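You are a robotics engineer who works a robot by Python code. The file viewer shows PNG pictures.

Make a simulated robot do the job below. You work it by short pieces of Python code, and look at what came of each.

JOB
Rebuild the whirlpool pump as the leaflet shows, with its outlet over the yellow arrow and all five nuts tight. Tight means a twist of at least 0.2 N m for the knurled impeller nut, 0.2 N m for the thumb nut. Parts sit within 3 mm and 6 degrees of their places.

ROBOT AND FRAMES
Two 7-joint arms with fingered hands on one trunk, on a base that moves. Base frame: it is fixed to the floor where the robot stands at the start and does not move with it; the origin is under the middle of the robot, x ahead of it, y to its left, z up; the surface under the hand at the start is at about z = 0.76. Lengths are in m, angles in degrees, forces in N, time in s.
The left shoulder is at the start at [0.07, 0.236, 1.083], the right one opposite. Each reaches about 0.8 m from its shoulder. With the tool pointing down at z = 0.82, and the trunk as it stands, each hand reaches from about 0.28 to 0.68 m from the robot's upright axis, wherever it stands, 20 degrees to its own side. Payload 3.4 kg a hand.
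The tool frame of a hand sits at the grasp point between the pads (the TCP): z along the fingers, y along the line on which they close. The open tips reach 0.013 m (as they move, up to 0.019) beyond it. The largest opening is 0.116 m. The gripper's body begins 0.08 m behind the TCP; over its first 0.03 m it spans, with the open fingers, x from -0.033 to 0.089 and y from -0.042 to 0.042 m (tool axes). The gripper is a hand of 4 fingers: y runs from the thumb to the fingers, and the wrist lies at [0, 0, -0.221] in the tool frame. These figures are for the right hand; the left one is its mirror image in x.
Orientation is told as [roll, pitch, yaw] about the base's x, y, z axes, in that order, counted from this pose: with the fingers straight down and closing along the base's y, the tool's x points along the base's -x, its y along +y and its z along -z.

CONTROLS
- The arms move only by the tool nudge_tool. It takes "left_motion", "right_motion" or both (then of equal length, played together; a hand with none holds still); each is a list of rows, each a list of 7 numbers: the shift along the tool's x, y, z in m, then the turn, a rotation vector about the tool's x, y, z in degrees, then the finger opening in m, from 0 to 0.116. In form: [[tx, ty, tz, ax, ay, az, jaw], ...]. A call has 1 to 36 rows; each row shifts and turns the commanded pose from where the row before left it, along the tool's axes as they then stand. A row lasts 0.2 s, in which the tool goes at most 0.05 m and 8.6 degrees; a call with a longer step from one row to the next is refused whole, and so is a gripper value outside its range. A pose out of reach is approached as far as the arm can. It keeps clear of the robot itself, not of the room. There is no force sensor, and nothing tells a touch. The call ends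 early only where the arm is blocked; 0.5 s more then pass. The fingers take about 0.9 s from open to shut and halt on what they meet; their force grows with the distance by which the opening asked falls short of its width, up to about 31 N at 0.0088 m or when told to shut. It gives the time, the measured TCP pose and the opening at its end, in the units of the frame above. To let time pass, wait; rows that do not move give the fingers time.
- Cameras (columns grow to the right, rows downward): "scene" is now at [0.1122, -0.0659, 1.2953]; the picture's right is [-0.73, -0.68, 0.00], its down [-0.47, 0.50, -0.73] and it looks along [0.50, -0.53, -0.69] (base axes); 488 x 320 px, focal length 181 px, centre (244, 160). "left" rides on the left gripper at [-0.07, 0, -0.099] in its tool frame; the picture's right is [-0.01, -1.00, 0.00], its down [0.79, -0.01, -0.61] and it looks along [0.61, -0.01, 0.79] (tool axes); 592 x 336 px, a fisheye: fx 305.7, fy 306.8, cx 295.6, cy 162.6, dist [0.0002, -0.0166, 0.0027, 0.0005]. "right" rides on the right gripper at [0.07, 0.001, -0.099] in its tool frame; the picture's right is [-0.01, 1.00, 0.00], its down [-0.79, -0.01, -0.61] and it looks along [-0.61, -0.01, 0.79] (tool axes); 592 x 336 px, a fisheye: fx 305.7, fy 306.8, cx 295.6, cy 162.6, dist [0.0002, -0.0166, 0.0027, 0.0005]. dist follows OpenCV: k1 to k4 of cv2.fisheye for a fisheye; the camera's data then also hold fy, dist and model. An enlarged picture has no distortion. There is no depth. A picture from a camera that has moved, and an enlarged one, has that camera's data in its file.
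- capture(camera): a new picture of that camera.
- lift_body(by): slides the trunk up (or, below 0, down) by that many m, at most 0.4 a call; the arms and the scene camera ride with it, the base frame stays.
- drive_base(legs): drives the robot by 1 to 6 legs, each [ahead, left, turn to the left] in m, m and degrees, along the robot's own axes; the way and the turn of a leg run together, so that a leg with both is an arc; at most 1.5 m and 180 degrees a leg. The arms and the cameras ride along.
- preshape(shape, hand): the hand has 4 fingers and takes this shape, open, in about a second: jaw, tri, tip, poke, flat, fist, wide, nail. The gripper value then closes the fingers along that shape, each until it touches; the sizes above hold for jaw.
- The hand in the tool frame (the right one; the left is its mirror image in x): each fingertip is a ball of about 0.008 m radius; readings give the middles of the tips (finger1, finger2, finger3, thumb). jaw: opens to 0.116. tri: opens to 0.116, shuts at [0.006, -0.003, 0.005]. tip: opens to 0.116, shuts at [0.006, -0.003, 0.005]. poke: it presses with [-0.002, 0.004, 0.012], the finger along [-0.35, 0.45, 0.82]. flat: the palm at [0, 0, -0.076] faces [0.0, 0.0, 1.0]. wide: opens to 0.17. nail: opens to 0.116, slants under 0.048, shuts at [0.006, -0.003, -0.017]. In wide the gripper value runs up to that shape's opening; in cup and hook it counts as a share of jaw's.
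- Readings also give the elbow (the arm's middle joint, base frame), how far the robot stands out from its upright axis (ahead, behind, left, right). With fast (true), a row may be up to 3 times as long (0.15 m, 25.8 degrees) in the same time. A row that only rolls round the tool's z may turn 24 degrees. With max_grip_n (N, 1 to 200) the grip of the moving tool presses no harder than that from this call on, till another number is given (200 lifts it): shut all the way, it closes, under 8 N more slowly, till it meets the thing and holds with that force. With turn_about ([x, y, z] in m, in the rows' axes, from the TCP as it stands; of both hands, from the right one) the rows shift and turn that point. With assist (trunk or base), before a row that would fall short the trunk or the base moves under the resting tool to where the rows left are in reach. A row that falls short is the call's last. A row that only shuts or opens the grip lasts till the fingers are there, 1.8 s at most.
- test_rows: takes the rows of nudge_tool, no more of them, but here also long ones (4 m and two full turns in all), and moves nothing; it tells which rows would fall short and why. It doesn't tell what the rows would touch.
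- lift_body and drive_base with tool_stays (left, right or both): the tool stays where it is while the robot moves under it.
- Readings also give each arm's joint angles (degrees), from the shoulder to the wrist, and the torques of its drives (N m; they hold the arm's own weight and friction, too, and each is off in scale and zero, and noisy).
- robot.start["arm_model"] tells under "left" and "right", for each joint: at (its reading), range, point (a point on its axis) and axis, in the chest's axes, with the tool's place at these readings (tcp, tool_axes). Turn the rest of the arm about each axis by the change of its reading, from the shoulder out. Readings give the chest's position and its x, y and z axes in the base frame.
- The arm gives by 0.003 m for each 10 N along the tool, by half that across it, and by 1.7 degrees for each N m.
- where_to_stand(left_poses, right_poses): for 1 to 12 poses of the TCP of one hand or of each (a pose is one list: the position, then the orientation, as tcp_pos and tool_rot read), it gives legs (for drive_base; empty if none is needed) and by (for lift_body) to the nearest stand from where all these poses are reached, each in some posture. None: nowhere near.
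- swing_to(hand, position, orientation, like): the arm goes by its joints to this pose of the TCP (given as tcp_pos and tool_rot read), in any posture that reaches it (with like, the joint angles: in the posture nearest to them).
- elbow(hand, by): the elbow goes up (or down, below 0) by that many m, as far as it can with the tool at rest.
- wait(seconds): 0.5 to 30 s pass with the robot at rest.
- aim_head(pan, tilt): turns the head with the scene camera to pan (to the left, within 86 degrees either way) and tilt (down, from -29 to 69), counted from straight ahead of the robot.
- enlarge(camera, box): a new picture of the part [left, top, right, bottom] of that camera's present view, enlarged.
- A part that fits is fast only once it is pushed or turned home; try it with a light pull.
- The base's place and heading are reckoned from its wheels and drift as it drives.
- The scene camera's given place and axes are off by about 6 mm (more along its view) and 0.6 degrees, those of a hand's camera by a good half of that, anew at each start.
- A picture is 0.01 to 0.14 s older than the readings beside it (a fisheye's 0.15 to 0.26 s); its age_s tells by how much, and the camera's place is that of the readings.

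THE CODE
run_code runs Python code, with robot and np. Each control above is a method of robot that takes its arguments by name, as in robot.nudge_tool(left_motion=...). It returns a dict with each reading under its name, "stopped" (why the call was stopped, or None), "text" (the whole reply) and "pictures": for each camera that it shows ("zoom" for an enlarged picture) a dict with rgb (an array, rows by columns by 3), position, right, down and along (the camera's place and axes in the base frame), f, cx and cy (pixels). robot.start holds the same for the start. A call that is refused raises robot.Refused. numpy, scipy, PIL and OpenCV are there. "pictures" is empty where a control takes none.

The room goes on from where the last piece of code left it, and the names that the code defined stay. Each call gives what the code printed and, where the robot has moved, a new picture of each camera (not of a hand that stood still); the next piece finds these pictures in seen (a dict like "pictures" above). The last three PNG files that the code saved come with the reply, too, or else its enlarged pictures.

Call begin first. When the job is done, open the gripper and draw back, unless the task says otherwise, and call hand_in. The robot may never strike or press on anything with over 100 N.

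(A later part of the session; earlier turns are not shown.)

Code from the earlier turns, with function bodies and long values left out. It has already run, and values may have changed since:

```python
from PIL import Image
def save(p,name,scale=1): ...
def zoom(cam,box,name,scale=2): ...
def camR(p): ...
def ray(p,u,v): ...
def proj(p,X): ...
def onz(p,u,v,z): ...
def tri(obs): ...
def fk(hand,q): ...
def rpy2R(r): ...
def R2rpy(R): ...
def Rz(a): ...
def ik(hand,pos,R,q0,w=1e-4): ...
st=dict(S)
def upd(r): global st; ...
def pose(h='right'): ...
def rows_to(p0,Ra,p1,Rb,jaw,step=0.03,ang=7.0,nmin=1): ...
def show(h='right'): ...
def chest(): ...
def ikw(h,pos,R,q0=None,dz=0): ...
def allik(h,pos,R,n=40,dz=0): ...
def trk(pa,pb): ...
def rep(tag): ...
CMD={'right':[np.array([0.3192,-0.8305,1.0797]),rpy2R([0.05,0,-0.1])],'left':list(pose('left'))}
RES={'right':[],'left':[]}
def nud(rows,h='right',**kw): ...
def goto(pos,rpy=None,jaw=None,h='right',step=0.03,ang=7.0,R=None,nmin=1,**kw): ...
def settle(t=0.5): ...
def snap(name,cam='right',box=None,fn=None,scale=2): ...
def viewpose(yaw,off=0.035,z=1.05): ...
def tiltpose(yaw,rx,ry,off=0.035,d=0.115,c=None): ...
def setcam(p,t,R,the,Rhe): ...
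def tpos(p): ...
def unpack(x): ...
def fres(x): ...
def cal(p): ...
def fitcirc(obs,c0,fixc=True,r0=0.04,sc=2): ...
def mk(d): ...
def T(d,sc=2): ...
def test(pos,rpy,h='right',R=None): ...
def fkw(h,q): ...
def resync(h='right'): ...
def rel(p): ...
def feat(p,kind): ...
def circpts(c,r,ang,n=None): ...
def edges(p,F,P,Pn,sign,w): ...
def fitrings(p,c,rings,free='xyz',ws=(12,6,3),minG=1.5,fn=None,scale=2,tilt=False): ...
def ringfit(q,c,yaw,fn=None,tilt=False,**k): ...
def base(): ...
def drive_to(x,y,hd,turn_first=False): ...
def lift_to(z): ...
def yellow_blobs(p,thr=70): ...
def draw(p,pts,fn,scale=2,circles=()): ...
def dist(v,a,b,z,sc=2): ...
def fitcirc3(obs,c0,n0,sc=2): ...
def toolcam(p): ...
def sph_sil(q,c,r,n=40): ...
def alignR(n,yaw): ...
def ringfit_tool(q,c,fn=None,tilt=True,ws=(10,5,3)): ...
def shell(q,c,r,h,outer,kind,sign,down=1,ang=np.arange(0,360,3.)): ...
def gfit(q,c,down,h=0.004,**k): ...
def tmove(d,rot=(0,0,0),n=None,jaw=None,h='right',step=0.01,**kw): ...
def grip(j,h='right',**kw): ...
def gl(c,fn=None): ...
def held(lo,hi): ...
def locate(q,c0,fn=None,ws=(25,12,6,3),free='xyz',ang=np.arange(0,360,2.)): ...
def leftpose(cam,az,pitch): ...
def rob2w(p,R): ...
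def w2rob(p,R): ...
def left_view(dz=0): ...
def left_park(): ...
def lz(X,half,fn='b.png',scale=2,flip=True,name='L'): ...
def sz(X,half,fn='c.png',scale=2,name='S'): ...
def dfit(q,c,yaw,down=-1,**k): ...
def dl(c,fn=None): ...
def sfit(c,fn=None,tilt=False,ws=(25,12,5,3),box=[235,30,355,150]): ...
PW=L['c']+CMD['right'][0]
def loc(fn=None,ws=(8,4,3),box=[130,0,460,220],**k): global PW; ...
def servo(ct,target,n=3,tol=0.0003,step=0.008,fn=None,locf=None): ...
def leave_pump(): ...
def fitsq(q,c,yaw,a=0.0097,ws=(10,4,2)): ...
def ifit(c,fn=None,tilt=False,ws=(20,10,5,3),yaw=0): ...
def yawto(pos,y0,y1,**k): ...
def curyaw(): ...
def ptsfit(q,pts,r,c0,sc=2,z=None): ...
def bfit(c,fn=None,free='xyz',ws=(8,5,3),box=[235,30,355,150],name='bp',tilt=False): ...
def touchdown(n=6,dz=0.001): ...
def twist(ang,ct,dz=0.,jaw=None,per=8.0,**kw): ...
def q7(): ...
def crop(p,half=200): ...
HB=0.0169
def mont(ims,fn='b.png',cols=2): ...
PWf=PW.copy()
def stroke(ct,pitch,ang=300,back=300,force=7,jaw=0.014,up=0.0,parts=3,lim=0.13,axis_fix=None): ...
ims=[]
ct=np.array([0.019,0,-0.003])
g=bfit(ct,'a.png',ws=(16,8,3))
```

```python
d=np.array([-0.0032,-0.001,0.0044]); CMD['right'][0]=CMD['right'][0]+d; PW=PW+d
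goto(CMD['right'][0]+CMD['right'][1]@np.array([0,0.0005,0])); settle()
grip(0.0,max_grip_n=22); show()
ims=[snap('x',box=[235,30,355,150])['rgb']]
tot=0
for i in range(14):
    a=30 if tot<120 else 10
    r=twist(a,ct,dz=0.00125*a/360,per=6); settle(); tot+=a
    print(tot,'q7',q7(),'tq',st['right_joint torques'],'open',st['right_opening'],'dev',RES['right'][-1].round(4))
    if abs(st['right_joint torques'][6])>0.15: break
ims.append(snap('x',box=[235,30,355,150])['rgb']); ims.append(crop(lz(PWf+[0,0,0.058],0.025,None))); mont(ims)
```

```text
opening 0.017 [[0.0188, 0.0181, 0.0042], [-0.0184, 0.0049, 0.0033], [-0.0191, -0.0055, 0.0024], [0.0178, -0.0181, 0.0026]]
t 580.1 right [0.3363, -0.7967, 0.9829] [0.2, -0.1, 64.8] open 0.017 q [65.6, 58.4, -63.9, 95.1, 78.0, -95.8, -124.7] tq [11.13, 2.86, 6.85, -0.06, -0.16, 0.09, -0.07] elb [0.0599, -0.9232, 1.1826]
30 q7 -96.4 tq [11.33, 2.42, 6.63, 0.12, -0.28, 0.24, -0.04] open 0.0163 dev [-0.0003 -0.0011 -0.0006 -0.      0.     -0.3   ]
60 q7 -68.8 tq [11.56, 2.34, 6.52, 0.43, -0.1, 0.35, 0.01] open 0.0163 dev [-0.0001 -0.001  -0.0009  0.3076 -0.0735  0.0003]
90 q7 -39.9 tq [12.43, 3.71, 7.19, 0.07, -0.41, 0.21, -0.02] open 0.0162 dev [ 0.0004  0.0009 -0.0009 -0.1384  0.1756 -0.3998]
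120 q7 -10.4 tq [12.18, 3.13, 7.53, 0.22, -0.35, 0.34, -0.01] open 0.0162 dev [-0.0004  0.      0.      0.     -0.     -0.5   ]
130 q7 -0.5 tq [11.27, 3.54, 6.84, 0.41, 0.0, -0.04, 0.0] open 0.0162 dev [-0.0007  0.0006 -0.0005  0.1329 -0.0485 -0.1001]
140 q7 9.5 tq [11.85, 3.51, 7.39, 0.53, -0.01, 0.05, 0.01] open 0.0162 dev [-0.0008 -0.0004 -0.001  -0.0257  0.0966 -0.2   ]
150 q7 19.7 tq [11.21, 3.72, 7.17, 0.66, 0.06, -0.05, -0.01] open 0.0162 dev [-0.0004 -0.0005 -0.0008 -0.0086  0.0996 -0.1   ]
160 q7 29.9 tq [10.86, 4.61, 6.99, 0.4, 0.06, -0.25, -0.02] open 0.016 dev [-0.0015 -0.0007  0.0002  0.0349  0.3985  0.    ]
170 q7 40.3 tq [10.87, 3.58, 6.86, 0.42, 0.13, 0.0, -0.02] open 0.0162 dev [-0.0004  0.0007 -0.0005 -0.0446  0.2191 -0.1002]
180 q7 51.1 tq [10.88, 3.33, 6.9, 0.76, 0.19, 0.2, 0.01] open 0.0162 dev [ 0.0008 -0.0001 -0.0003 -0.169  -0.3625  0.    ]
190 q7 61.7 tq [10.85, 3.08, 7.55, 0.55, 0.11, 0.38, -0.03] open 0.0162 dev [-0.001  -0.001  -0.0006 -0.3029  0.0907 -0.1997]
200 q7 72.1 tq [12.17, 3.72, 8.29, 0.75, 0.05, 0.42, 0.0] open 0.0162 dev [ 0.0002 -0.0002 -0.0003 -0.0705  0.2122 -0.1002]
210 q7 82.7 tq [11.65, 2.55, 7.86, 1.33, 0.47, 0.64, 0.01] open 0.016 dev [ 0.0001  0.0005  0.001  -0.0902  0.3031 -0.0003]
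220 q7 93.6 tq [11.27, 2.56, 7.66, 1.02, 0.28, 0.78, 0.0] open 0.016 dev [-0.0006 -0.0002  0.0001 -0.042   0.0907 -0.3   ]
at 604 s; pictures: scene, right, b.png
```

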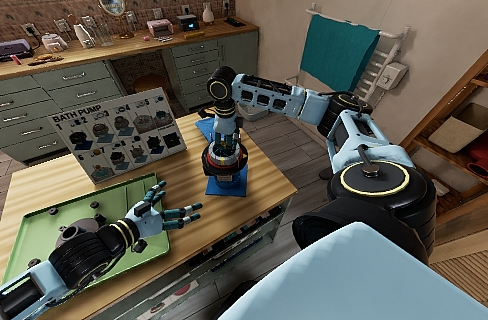

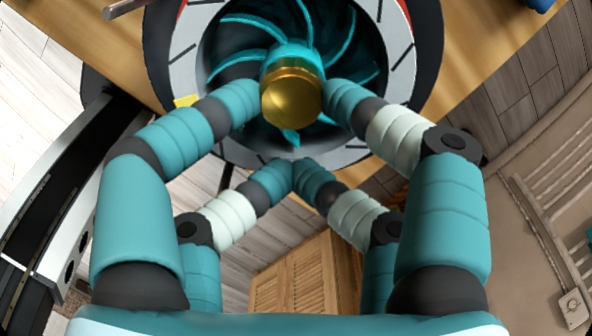

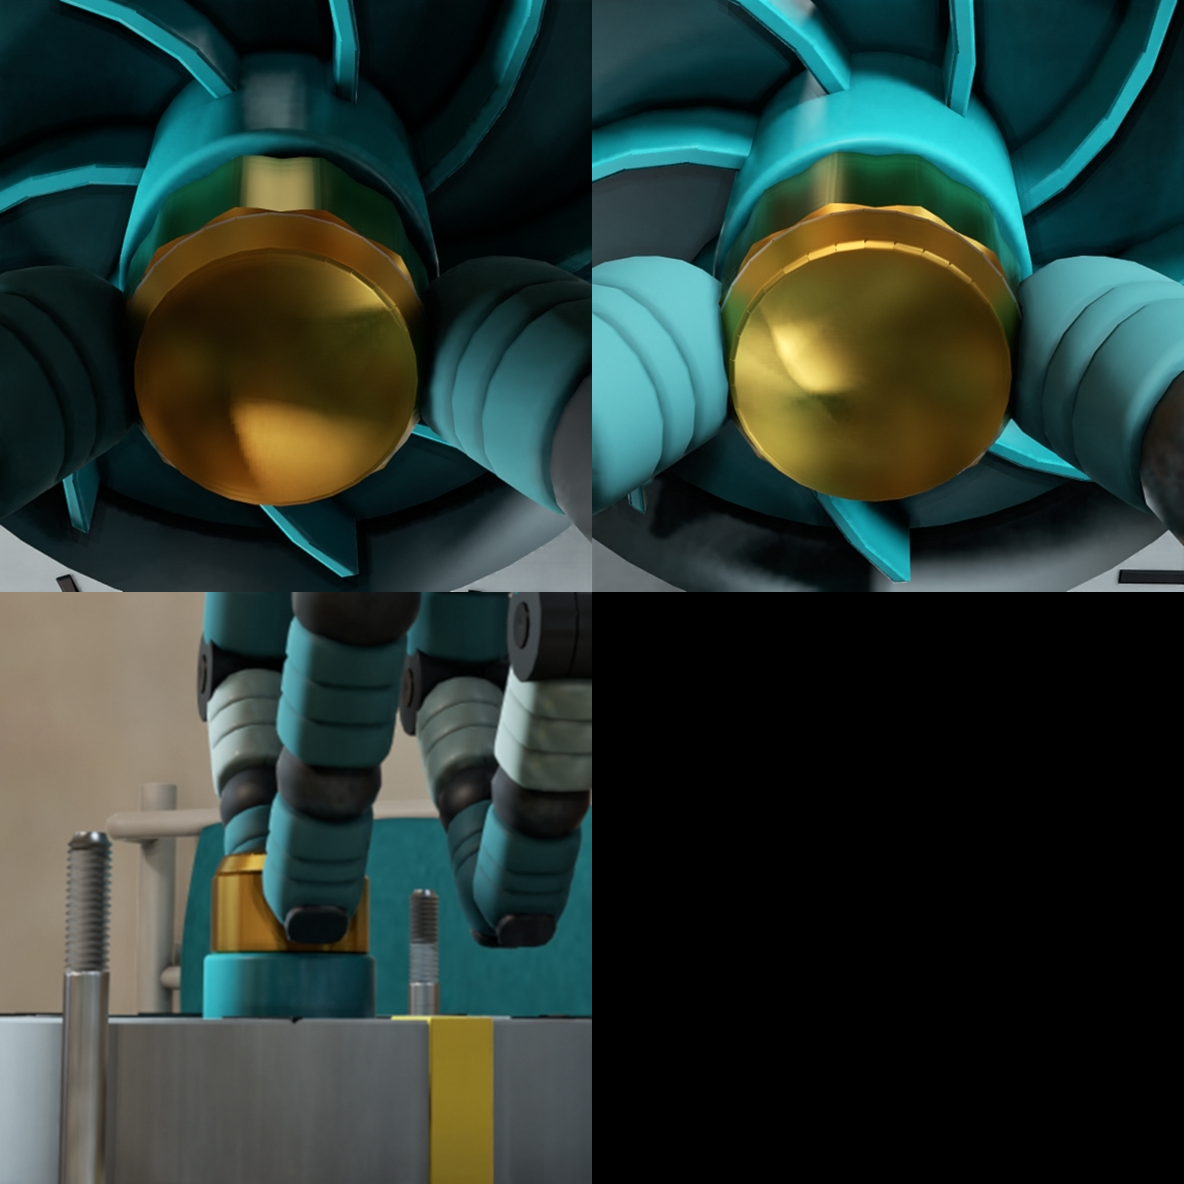

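```python
import inspect
print(st.keys())
print(q7(), st['right_joint torques'])
```

```text
dict_keys(['stopped', 'text', 'time_s', 'left_tcp_pos', 'left_tool_rot', 'left_opening', 'left_shape', 'left_fingertips', 'left_joint angles', 'left_joint torques', 'left_elbow', 'right_tcp_pos', 'right_tool_rot', 'right_opening', 'right_shape', 'right_fingertips', 'right_joint angles', 'right_joint torques', 'right_elbow', 'trunk travel left (down, up)', 'robot x, y, heading', 'stands out', 'chest position', 'chest axes', 'head pan, tilt', 'pictures', 'arm_model', "right joints allow a turn about the tool's z of", "left joints allow a turn about the tool's z of"])
93.6 [11.27, 2.56, 7.66, 1.02, 0.28, 0.78, 0.0]
at 604 s; pictures: none, as the robot has not moved
```

```python
ct=[0.019,0,-0.003]
for i in range(8):
    r=twist(8,ct,dz=0.00125*8/360,per=4); settle()
    tq=st['right_joint torques']
    print(i,'q7',q7(),'yaw',st['right_tool_rot'],'tq',tq,'open',st['right_opening'],RES['right'][-1].round(4))
    if abs(tq[6])>0.3 or r.get('bad'): break
lz(PWf+[0,0,0.055],0.03,'b.png')
```

```text
0 q7 101.6 yaw [-0.4, -0.1, -163.1] tq [10.48, 3.67, 6.91, 0.88, 0.44, 0.16, 0.0] open 0.016 [ 0.0008 -0.0001 -0.0004  0.2287  0.2788 -0.1005]
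1 q7 109.9 yaw [0.0, -0.1, -170.9] tq [10.72, 4.08, 6.98, 0.83, 0.13, 0.21, 0.02] open 0.016 [ 0.0011 -0.0001 -0.0011 -0.0156  0.0988 -0.    ]
2 q7 118.8 yaw [0.3, 0.0, -179.3] tq [10.86, 3.81, 7.04, 0.55, 0.01, 0.18, 0.07] open 0.016 [-0.0003 -0.0004 -0.0004 -0.3    -0.0045 -0.3   ]
3 q7 126.7 yaw [-0.1, -0.1, 173.0] tq [10.96, 3.31, 6.86, 0.61, 0.26, 0.2, 0.06] open 0.016 [-0.0006  0.0003  0.0004  0.1114  0.0871 -0.0001]
4 q7 135.2 yaw [0.2, 0.0, 165.1] tq [10.92, 4.71, 7.25, 0.38, -0.17, -0.17, 0.08] open 0.0161 [-0.0006 -0.0004 -0.0002 -0.1932  0.0518 -0.    ]
5 q7 143.2 yaw [-0.2, -0.1, 157.2] tq [10.26, 4.02, 6.59, 0.7, 0.27, -0.18, 0.13] open 0.0161 [-0.0008 -0.0005  0.0003  0.2231  0.0143  0.1998]
6 q7 151.4 yaw [0.0, -0.1, 149.2] tq [11.12, 4.92, 7.36, 0.34, -0.36, 0.07, 0.15] open 0.0161 [-0.     -0.0007  0.0009  0.0514  0.0858  0.1   ]
7 q7 159.6 yaw [0.2, -0.1, 141.3] tq [11.83, 5.47, 7.85, -0.58, -1.13, 0.3, 0.13] open 0.0161 [-0.0029  0.001   0.0003 -0.093   0.2033  0.3002]
at 615 s; pictures: scene, right, b.png
```

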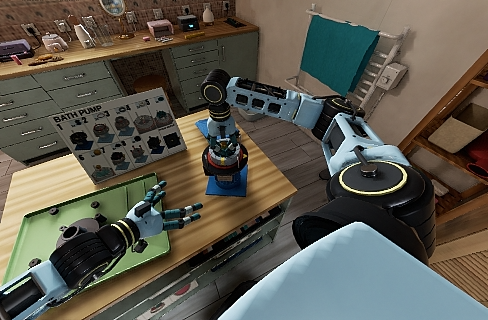

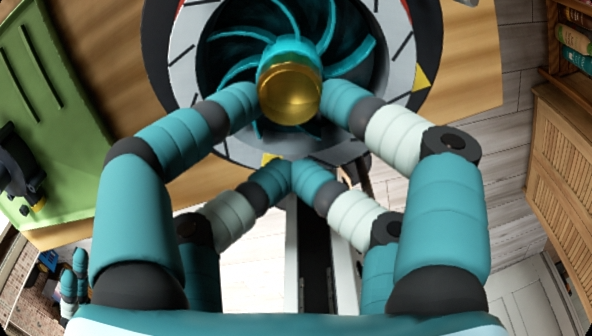

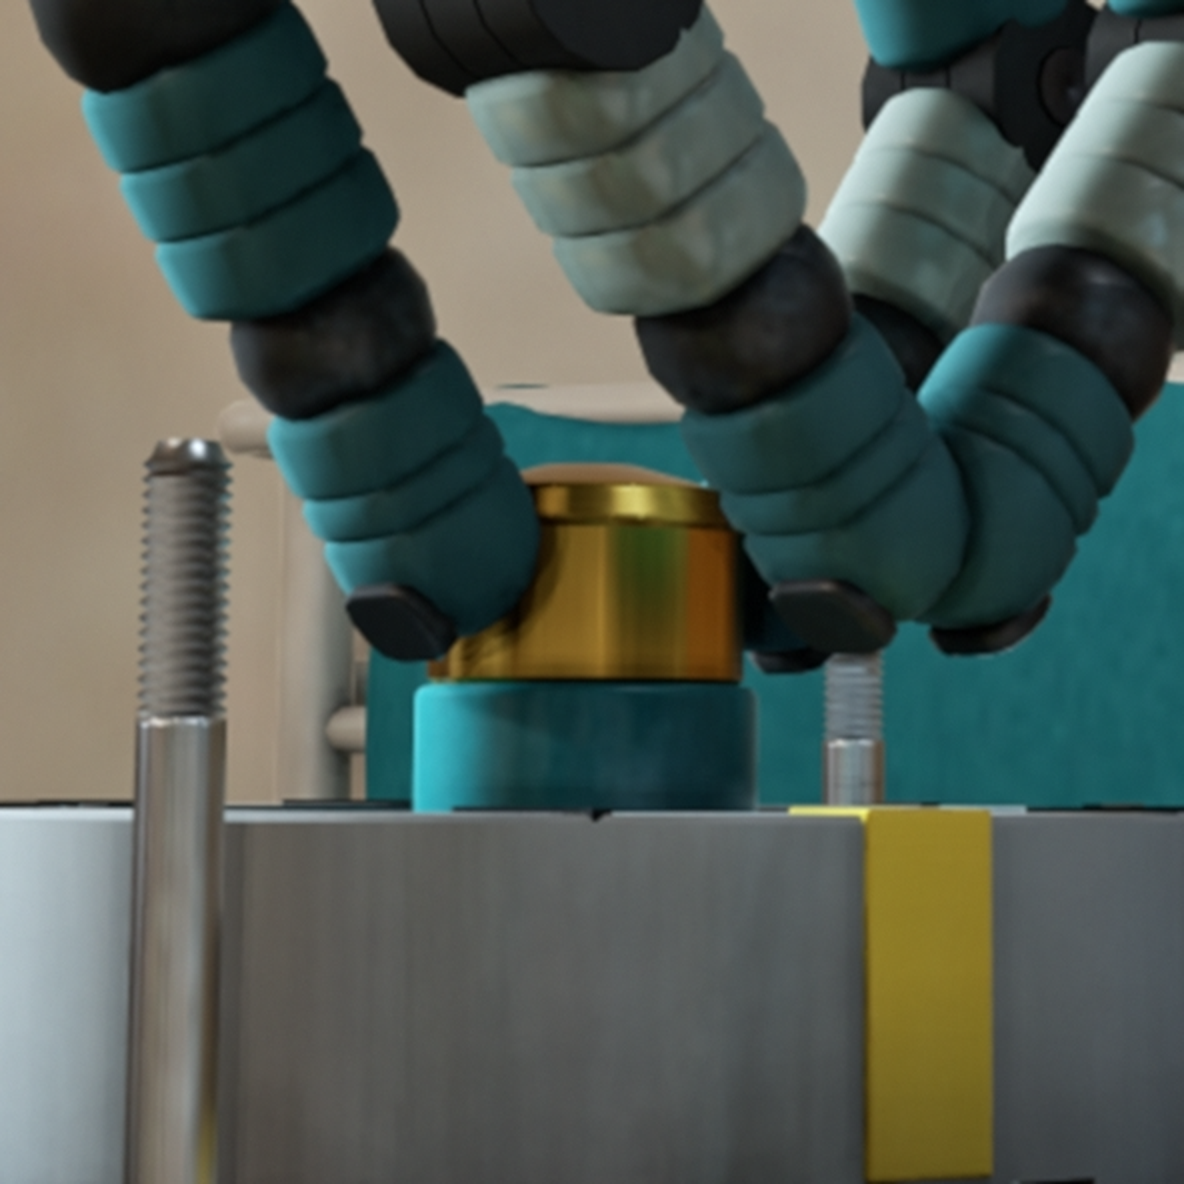

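```python
p1=snap('n1','right',[200,0,400,160])
grip(0.036)
print(st['right_joint torques'])
twist(-150,ct); settle()
print(q7(), st['right_joint torques'])
e=servo(ct,[0,0,0.0646],fn='a.png')
p2=snap('n2','right',[170,0,420,180],fn='c.png')
lz(PWf+[0,0,0.055],0.03,'b.png',scale=1)
```

```text
opening 0.0364 [[0.0188, 0.0256, 0.0042], [-0.0183, 0.0257, 0.0051], [-0.0194, -0.025, 0.006], [0.0188, -0.026, 0.0035]]
[9.55, 3.43, 6.32, 0.46, -0.04, -0.02, 0.0]
3.5 [10.01, 3.6, 6.05, 0.29, 0.01, 0.04, 0.06]
  err [-0.07  1.    0.28] n 94 0.25
  err [-0.34  0.09  0.34] n 98 0.24
  err [ 0.12 -0.13 -0.6 ] n 96 0.27
at 625 s; pictures: scene, right, a.png, c.png, b.png
```

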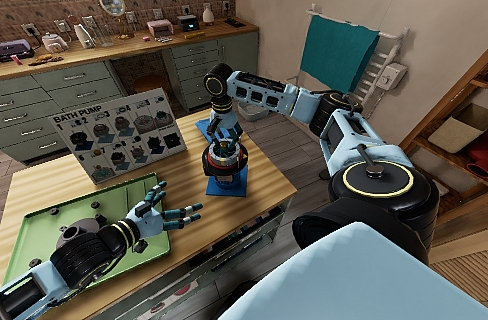

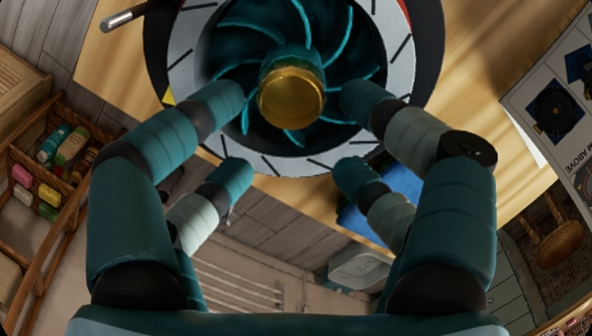

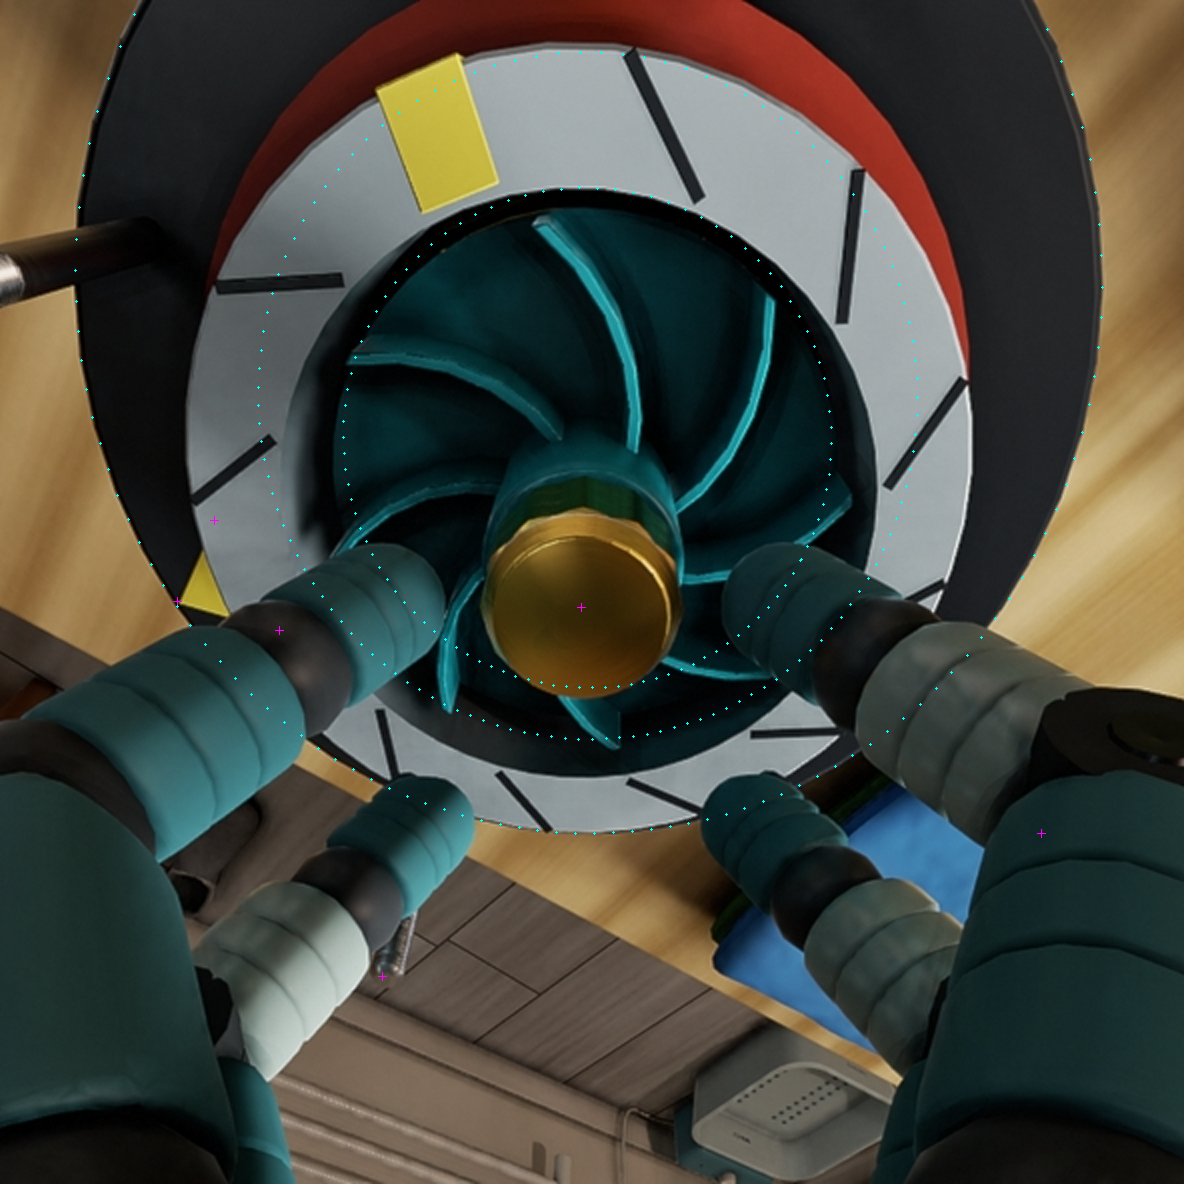

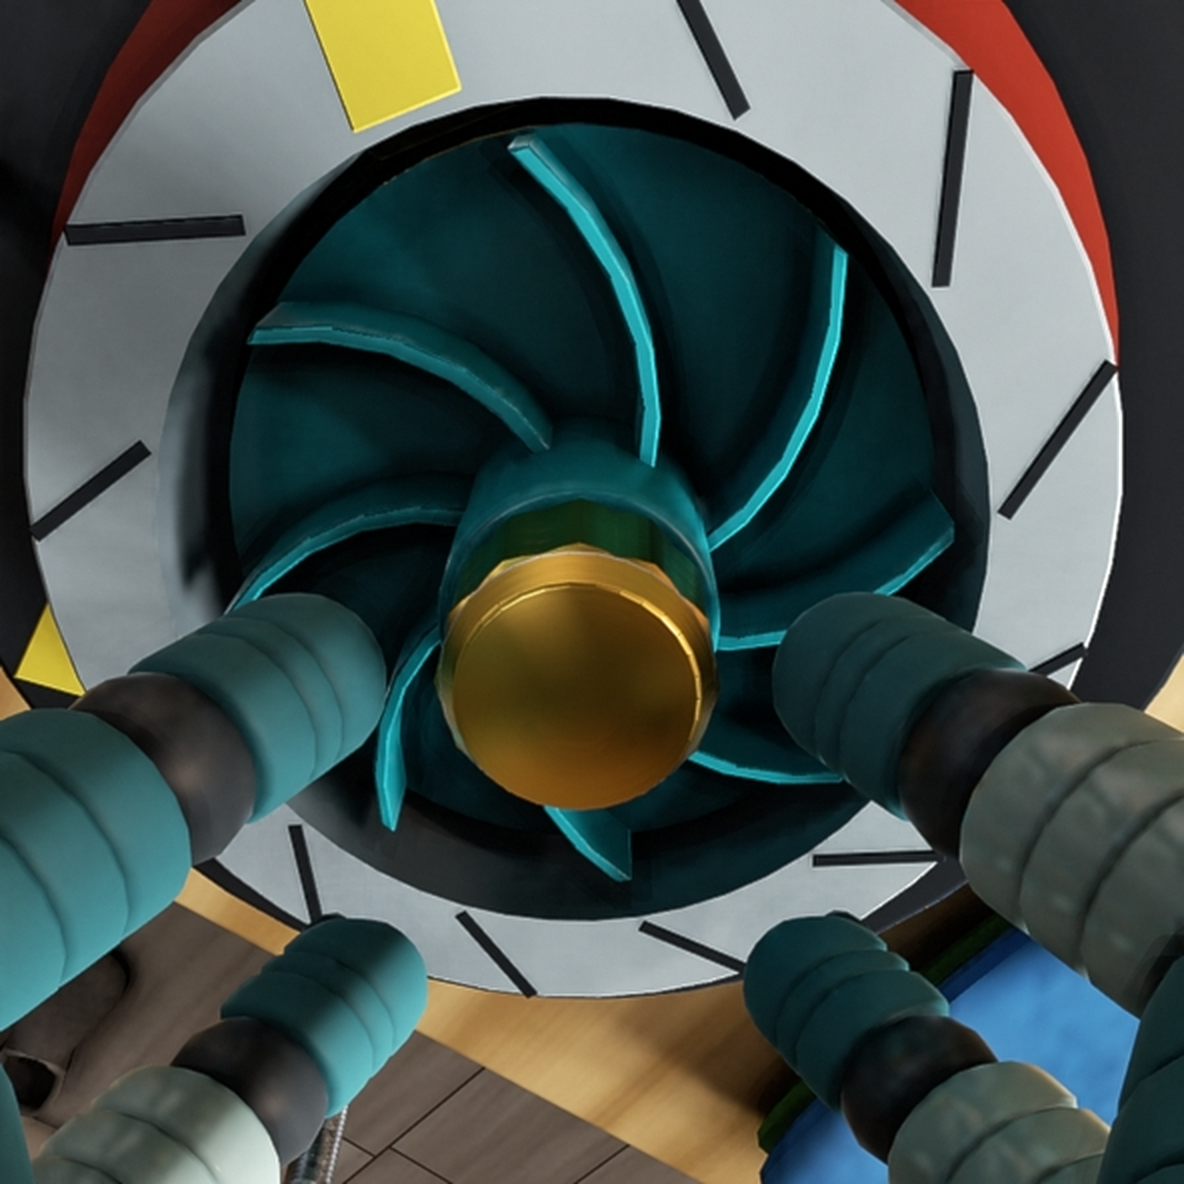

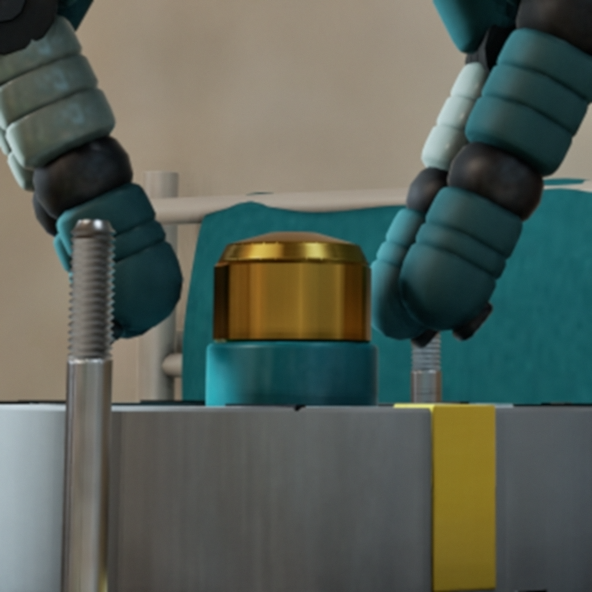

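```python
twist(-15,ct); settle()
e=servo(ct,[0,0,0.0646])
print(st['right_joint torques'])
grip(0.0,max_grip_n=31)
ims=[snap('n','right',[240,30,340,130])['rgb']]
print('q7',q7(),st['right_joint torques'])
for i in range(8):
    r=twist(5,ct,dz=0.00125*5/360,per=2.5); settle()
    tq=st['right_joint torques']
    print(i,'q7',q7(),'yaw',st['right_tool_rot'],'tq',tq,'open',st['right_opening'],st['right_fingertips'][0],st['right_fingertips'][3],RES['right'][-1].round(4))
    ims.append(snap('n','right',[240,30,340,130])['rgb'])
    if abs(tq[6])>0.33 or r.get('bad'): break
mont([np.array(Image.fromarray(i).resize((400,400),Image.LANCZOS)) for i in ims],'a.png',3)
```

```text
err [-0.37 -0.82 -0.24] n 84 0.23
  err [ 0.11  0.42 -0.2 ] n 83 0.24
  err [ 0.12  0.42 -0.2 ] n 82 0.24
  err [-0.2  -0.44 -0.05] n 85 0.25
[10.25, 3.16, 6.04, 0.34, 0.01, -0.01, -0.01]
opening 0.0166 [[0.0193, 0.017, 0.0034], [-0.0195, 0.0051, 0.003], [-0.0192, -0.0055, 0.0036], [0.0191, -0.0167, 0.0034]]
q7 -11.2 [9.95, 3.42, 6.6, 0.8, 0.33, -0.15, -0.02]
0 q7 -6.2 yaw [0.0, -0.2, -59.1] tq [11.21, 4.03, 6.9, 0.9, 0.7, -0.69, 0.04] open 0.0163 [0.0193, 0.017, 0.0034] [0.0179, -0.0173, 0.0032] [-0.0019 -0.0006  0.0015 -0.1715 -0.1029 -0.1   ]
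1 q7 -1.3 yaw [0.1, -0.3, -63.9] tq [12.08, 4.28, 7.33, 0.31, -0.07, -0.32, 0.1] open 0.0163 [0.0193, 0.017, 0.0034] [0.0179, -0.0173, 0.0032] [-0.0005  0.001   0.0006 -0.1797 -0.0878  0.1   ]
2 q7 3.5 yaw [0.0, 0.1, -69.1] tq [11.51, 3.84, 7.04, 0.36, 0.06, -0.14, 0.13] open 0.0163 [0.0193, 0.017, 0.0034] [0.0192, -0.017, 0.0037] [-0.0014  0.0008 -0.0001  0.0934  0.0358 -0.1   ]
3 q7 8.4 yaw [-0.1, -0.1, -73.9] tq [11.63, 3.89, 7.25, 0.16, -0.05, -0.01, 0.18] open 0.0163 [0.0193, 0.017, 0.0034] [0.0192, -0.017, 0.0037] [-0.0007  0.0001  0.0005 -0.1237  0.0685  0.0999]
4 q7 13.3 yaw [-0.1, -0.1, -78.7] tq [12.43, 3.4, 8.09, 0.41, -0.03, 0.13, 0.16] open 0.0163 [0.0196, 0.0168, 0.0039] [0.0192, -0.017, 0.0037] [-0.0008  0.0004  0.0001 -0.0387  0.1962  0.3   ]
5 q7 18.6 yaw [-0.1, -0.1, -83.9] tq [11.31, 4.35, 7.36, 0.15, -0.08, -0.14, 0.21] open 0.0164 [0.0196, 0.0168, 0.0039] [0.0192, -0.017, 0.0037] [-0.0006  0.0014  0.0005 -0.11    0.0889  0.0999]
6 q7 23.4 yaw [-0.2, 0.0, -88.6] tq [11.3, 4.53, 7.19, 0.33, -0.08, -0.08, 0.2] open 0.0164 [0.0196, 0.0168, 0.0039] [0.0192, -0.017, 0.0037] [-0.0004  0.0007  0.0003 -0.104   0.198   0.2998]
7 q7 28.7 yaw [-0.2, 0.1, -93.9] tq [10.72, 4.42, 6.7, 0.29, -0.02, -0.25, 0.24] open 0.0161 [0.0196, 0.0168, 0.0039] [0.0199, -0.0164, 0.0028] [-0.0002  0.0003  0.0002 -0.0998  0.0068  0.2   ]
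at 644 s; pictures: scene, right, a.png
```

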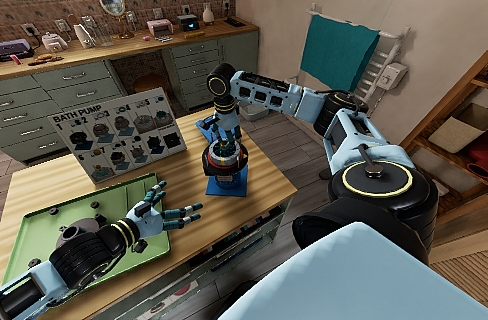

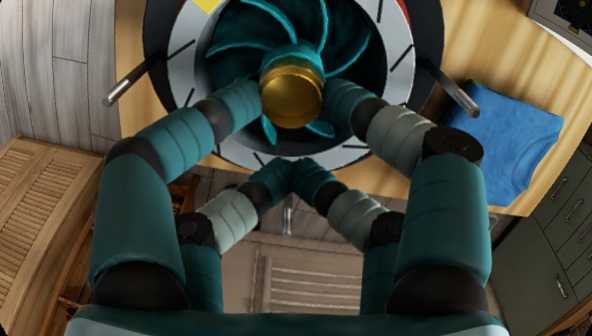

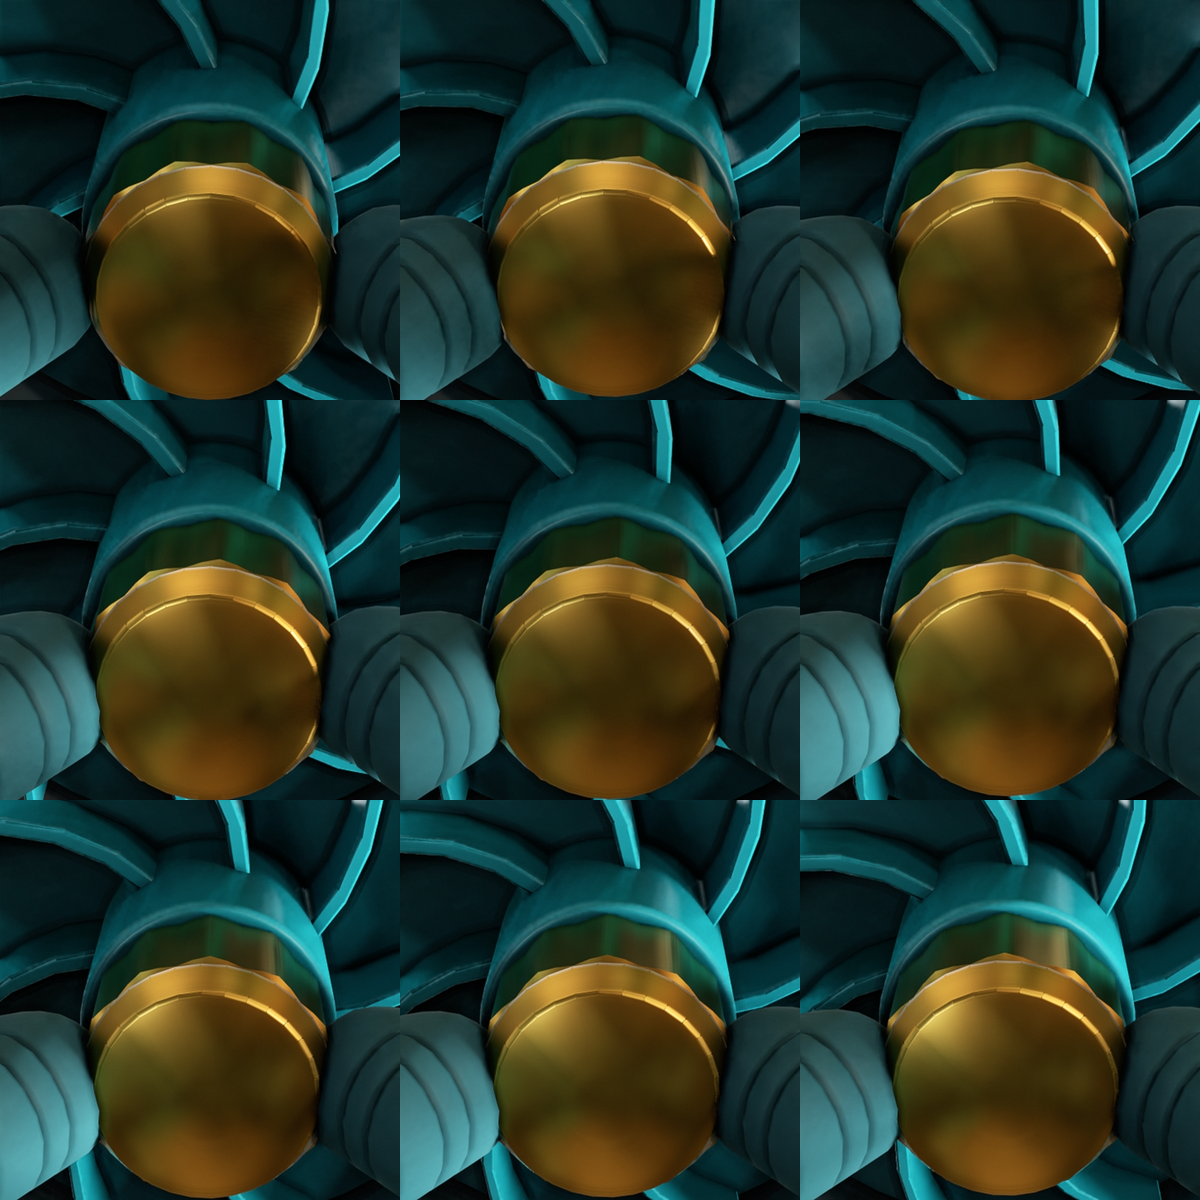

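```python
ims=[ims[-1]]
for i in range(8):
    r=twist(5,ct,dz=0.00125*5/360,per=2.5); settle()
    tq=st['right_joint torques']
    print(i,'q7',q7(),'yaw',st['right_tool_rot'],'tq',tq,'open',st['right_opening'],st['right_fingertips'][0],st['right_fingertips'][3],RES['right'][-1].round(4))
    ims.append(snap('n','right',[240,30,340,130])['rgb'])
    if abs(tq[6])>0.38 or r.get('bad'): break
mont([np.array(Image.fromarray(i).resize((400,400),Image.LANCZOS)) for i in ims],'a.png',3)
```

```text
0 q7 34.1 yaw [-0.2, -0.1, -99.0] tq [10.54, 4.2, 6.59, 0.71, 0.17, -0.31, 0.22] open 0.016 [0.0196, 0.0168, 0.0039] [0.0199, -0.0164, 0.0028] [-0.001   0.0016  0.0007 -0.0675  0.2132 -0.0002]
1 q7 39.0 yaw [-0.3, -0.1, -103.8] tq [10.79, 3.89, 7.13, 0.41, 0.15, 0.03, 0.29] open 0.016 [0.0196, 0.0168, 0.0039] [0.0199, -0.0164, 0.0028] [-0.0017  0.0008  0.0001 -0.025   0.3152  0.1997]
2 q7 44.6 yaw [0.0, -0.2, -109.2] tq [11.05, 1.02, 6.82, 1.7, 1.04, 0.84, 0.15] open 0.0159 [0.0189, 0.0165, 0.0027] [0.0199, -0.0164, 0.0028] [-0.0016 -0.0013  0.0003 -0.189   0.0654 -0.2   ]
3 q7 49.3 yaw [0.0, -0.3, -113.8] tq [11.35, 0.99, 7.23, 1.58, 0.97, 1.2, 0.21] open 0.016 [0.0189, 0.0165, 0.0027] [0.0199, -0.0164, 0.0028] [-0.0021 -0.0031  0.0012 -0.2336  0.2132  0.0997]
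DEVIATION [-0.0022 -0.005   0.001  -0.3011  0.2816 -0.1003] ["right joints allow a turn about the tool's z of: [120.0, -220.0]"]
4 q7 55.1 yaw [-0.1, -0.4, -119.1] tq [11.71, -1.96, 7.78, 2.42, 1.62, 2.24, 0.04] open 0.0157 [0.0191, 0.0151, 0.0034] [0.0199, -0.0164, 0.0028] [-0.0022 -0.005   0.001  -0.3011  0.2816 -0.1003]
at 652 s; pictures: scene, right, a.png
```

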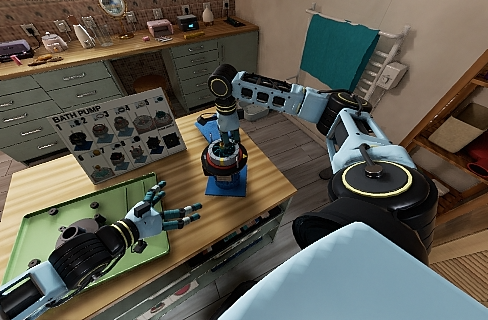

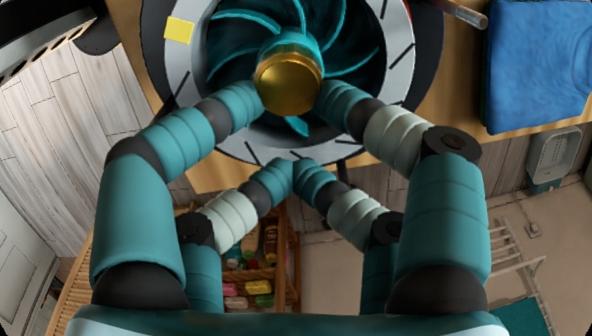

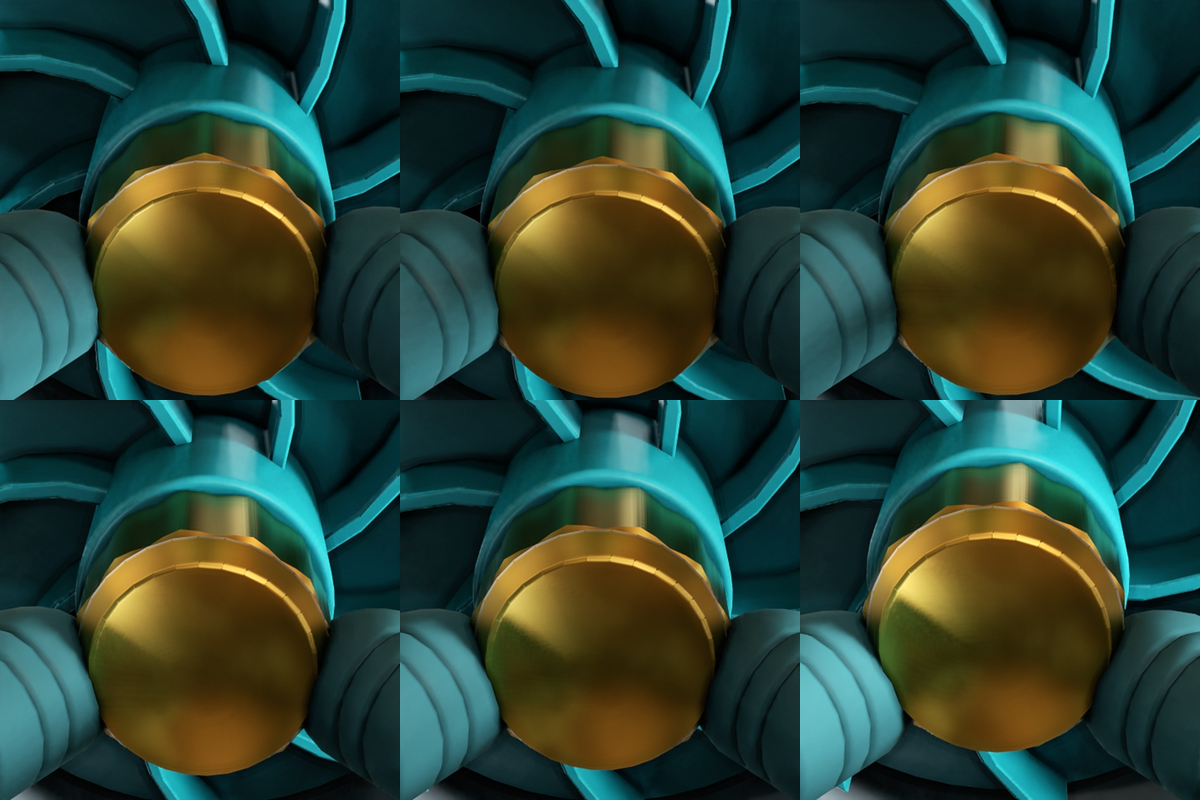

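```python
grip(0.036)
print(st['right_joint torques'])
twist(-60,ct); settle()
e=servo(ct,[0,0,0.0640],n=4)
print(q7(), st['right_joint torques'], curyaw(), PW)
p2=snap('n2','right',[240,30,340,130],fn='c.png')
lz(PWf+[0,0,0.055],0.03,'b.png',scale=1)
```

```text
opening 0.0351 [[0.019, 0.0266, 0.0046], [-0.019, 0.0267, 0.0054], [-0.0189, -0.026, 0.0054], [0.0181, -0.0261, 0.005]]
[9.74, 3.81, 6.14, 0.27, 0.01, 0.09, -0.04]
  err [ 0.67 -1.47  0.8 ] n 95 0.26
  err [-0.26 -0.03  0.17] n 86 0.26
-6.3 [10.09, 3.12, 6.26, 0.23, 0.02, 0.02, -0.02] -59.000000000000185 [ 0.3289 -0.8147  0.9209]
at 658 s; pictures: scene, right, c.png, b.png
```

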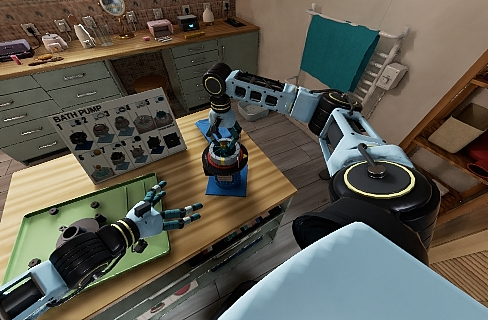

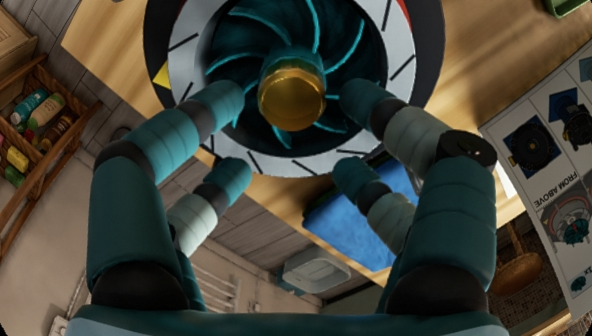

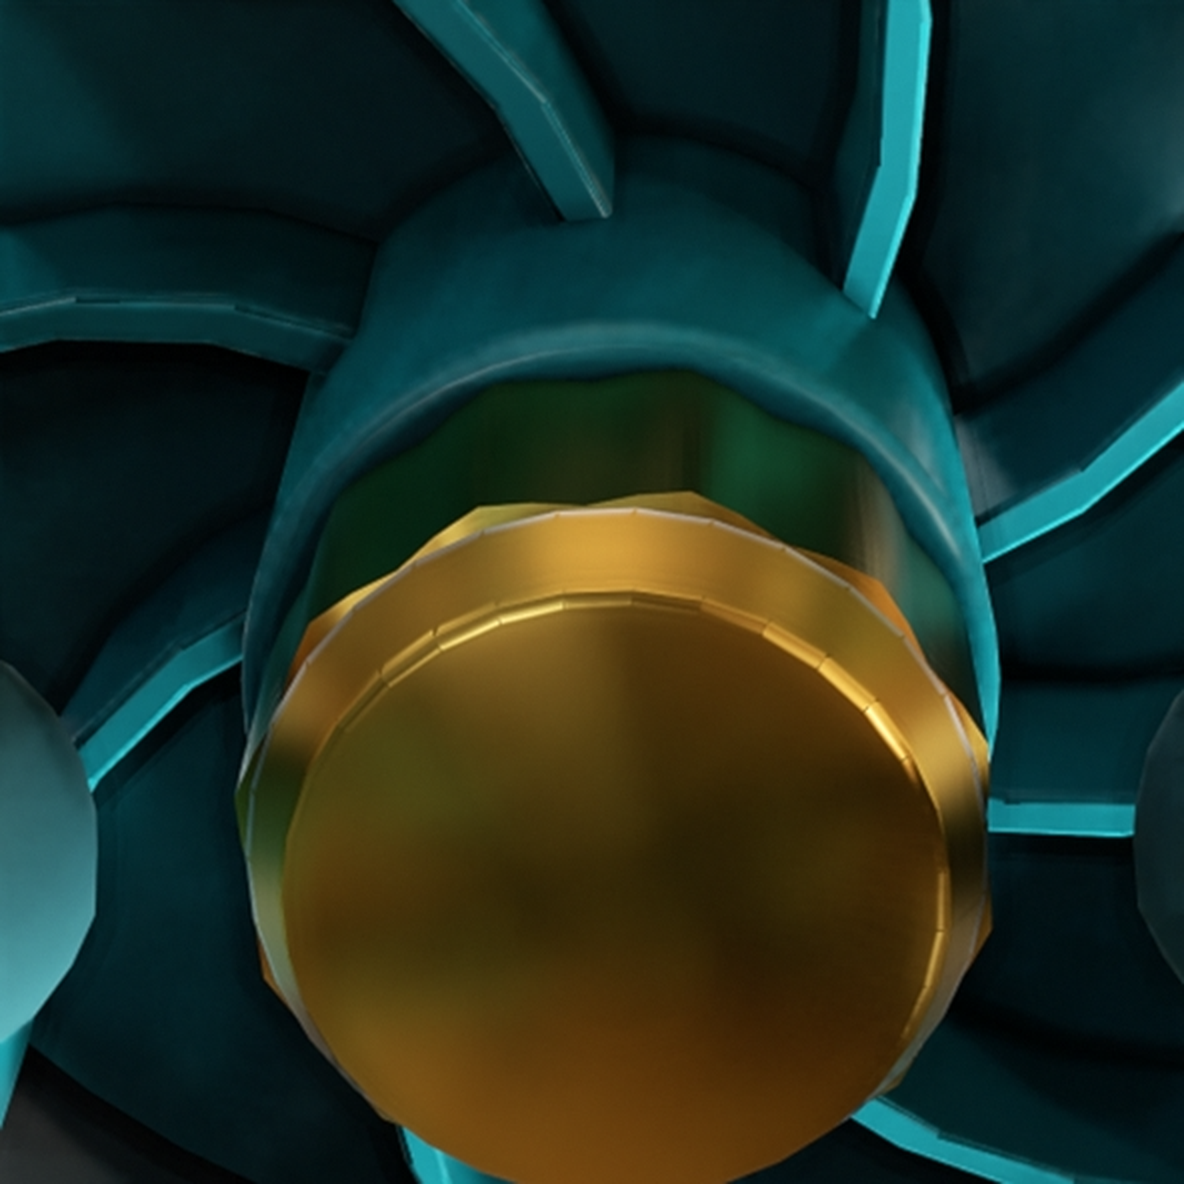

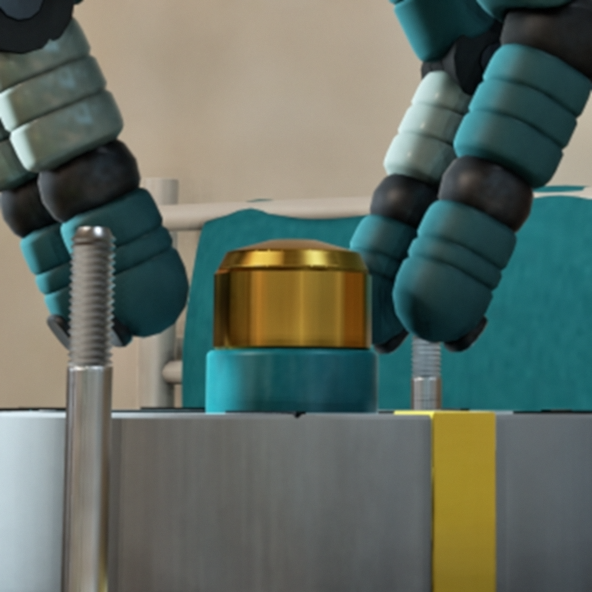

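```python
grip(0.0,max_grip_n=200)
ims=[snap('n','right',[240,30,340,130])['rgb']]
print('q7',q7(),st['right_joint torques'])
for i in range(11):
    r=twist(4,ct,dz=0.00125*4/360,per=2); settle()
    tq=st['right_joint torques']
    print(i,'q7',q7(),'tq',tq,'open',st['right_opening'],st['right_fingertips'][0],st['right_fingertips'][3],RES['right'][-1].round(4)[:3])
    ims.append(snap('n','right',[240,30,340,130])['rgb'])
    if abs(tq[6])>0.38 or r.get('bad') or np.hypot(tq[4],tq[5])>1.2: break
mont([np.array(Image.fromarray(i).resize((300,300),Image.LANCZOS)) for i in ims],'a.png',4)
```

```text
opening 0.0157 [[0.0197, 0.0201, 0.0039], [-0.0188, 0.0065, 0.0051], [-0.0195, -0.0056, 0.0051], [0.0183, -0.0198, 0.0039]]
q7 -6.3 [10.34, 3.31, 6.34, 0.28, 0.0, 0.0, 0.03]
0 q7 -2.6 tq [10.22, 2.74, 6.04, 0.77, 0.55, -0.21, 0.02] open 0.0154 [0.0191, 0.018, 0.0043] [0.0182, -0.0178, 0.0032] [-0.0002 -0.0013  0.0006]
1 q7 1.5 tq [11.54, 1.96, 7.02, 1.07, 0.5, 0.22, 0.11] open 0.0153 [0.0191, 0.018, 0.0043] [0.0173, -0.0177, 0.0032] [-0.0007 -0.0014  0.0008]
2 q7 5.4 tq [10.59, 2.59, 6.56, 0.31, 0.23, 0.25, 0.13] open 0.0153 [0.0194, 0.0167, 0.0038] [0.0187, -0.0174, 0.0031] [ 0.0002 -0.0004 -0.0004]
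3 q7 9.4 tq [10.03, 3.57, 6.2, 0.14, -0.02, 0.06, 0.14] open 0.0153 [0.0194, 0.0167, 0.0038] [0.0187, -0.0174, 0.0031] [-0.0005 -0.0008 -0.0007]
4 q7 13.2 tq [10.18, 3.78, 6.36, 0.06, 0.0, 0.04, 0.16] open 0.0153 [0.0194, 0.0167, 0.0038] [0.017, -0.0168, 0.0038] [0.0006 0.0001 0.0002]
5 q7 17.5 tq [9.89, 4.45, 6.03, -0.13, 0.1, -0.44, 0.31] open 0.0153 [0.0194, 0.0167, 0.0038] [0.0177, -0.0165, 0.0028] [ 0.0002 -0.0011  0.001 ]
6 q7 21.4 tq [9.78, 4.38, 6.05, -0.04, 0.11, -0.39, 0.27] open 0.0154 [0.0194, 0.0167, 0.0038] [0.0177, -0.0165, 0.0028] [ 0.0004 -0.0002 -0.    ]
7 q7 25.5 tq [9.33, 4.08, 5.74, 0.19, 0.23, -0.61, 0.26] open 0.0154 [0.0194, 0.0167, 0.0038] [0.0177, -0.0165, 0.0028] [-0.0016  0.      0.0008]
8 q7 30.4 tq [9.02, 1.26, 5.86, 1.33, 1.1, 0.13, 0.04] open 0.0148 [0.0188, 0.0175, 0.0038] [0.0178, -0.0172, 0.0034] [-0.0004 -0.0032  0.0006]
9 q7 34.1 tq [8.89, 1.56, 5.65, 1.55, 1.44, -0.06, 0.13] open 0.0147 [0.0188, 0.0175, 0.0038] [0.0178, -0.0172, 0.0034] [ 0.0001 -0.0028  0.0013]
at 675 s; pictures: scene, right, a.png
```

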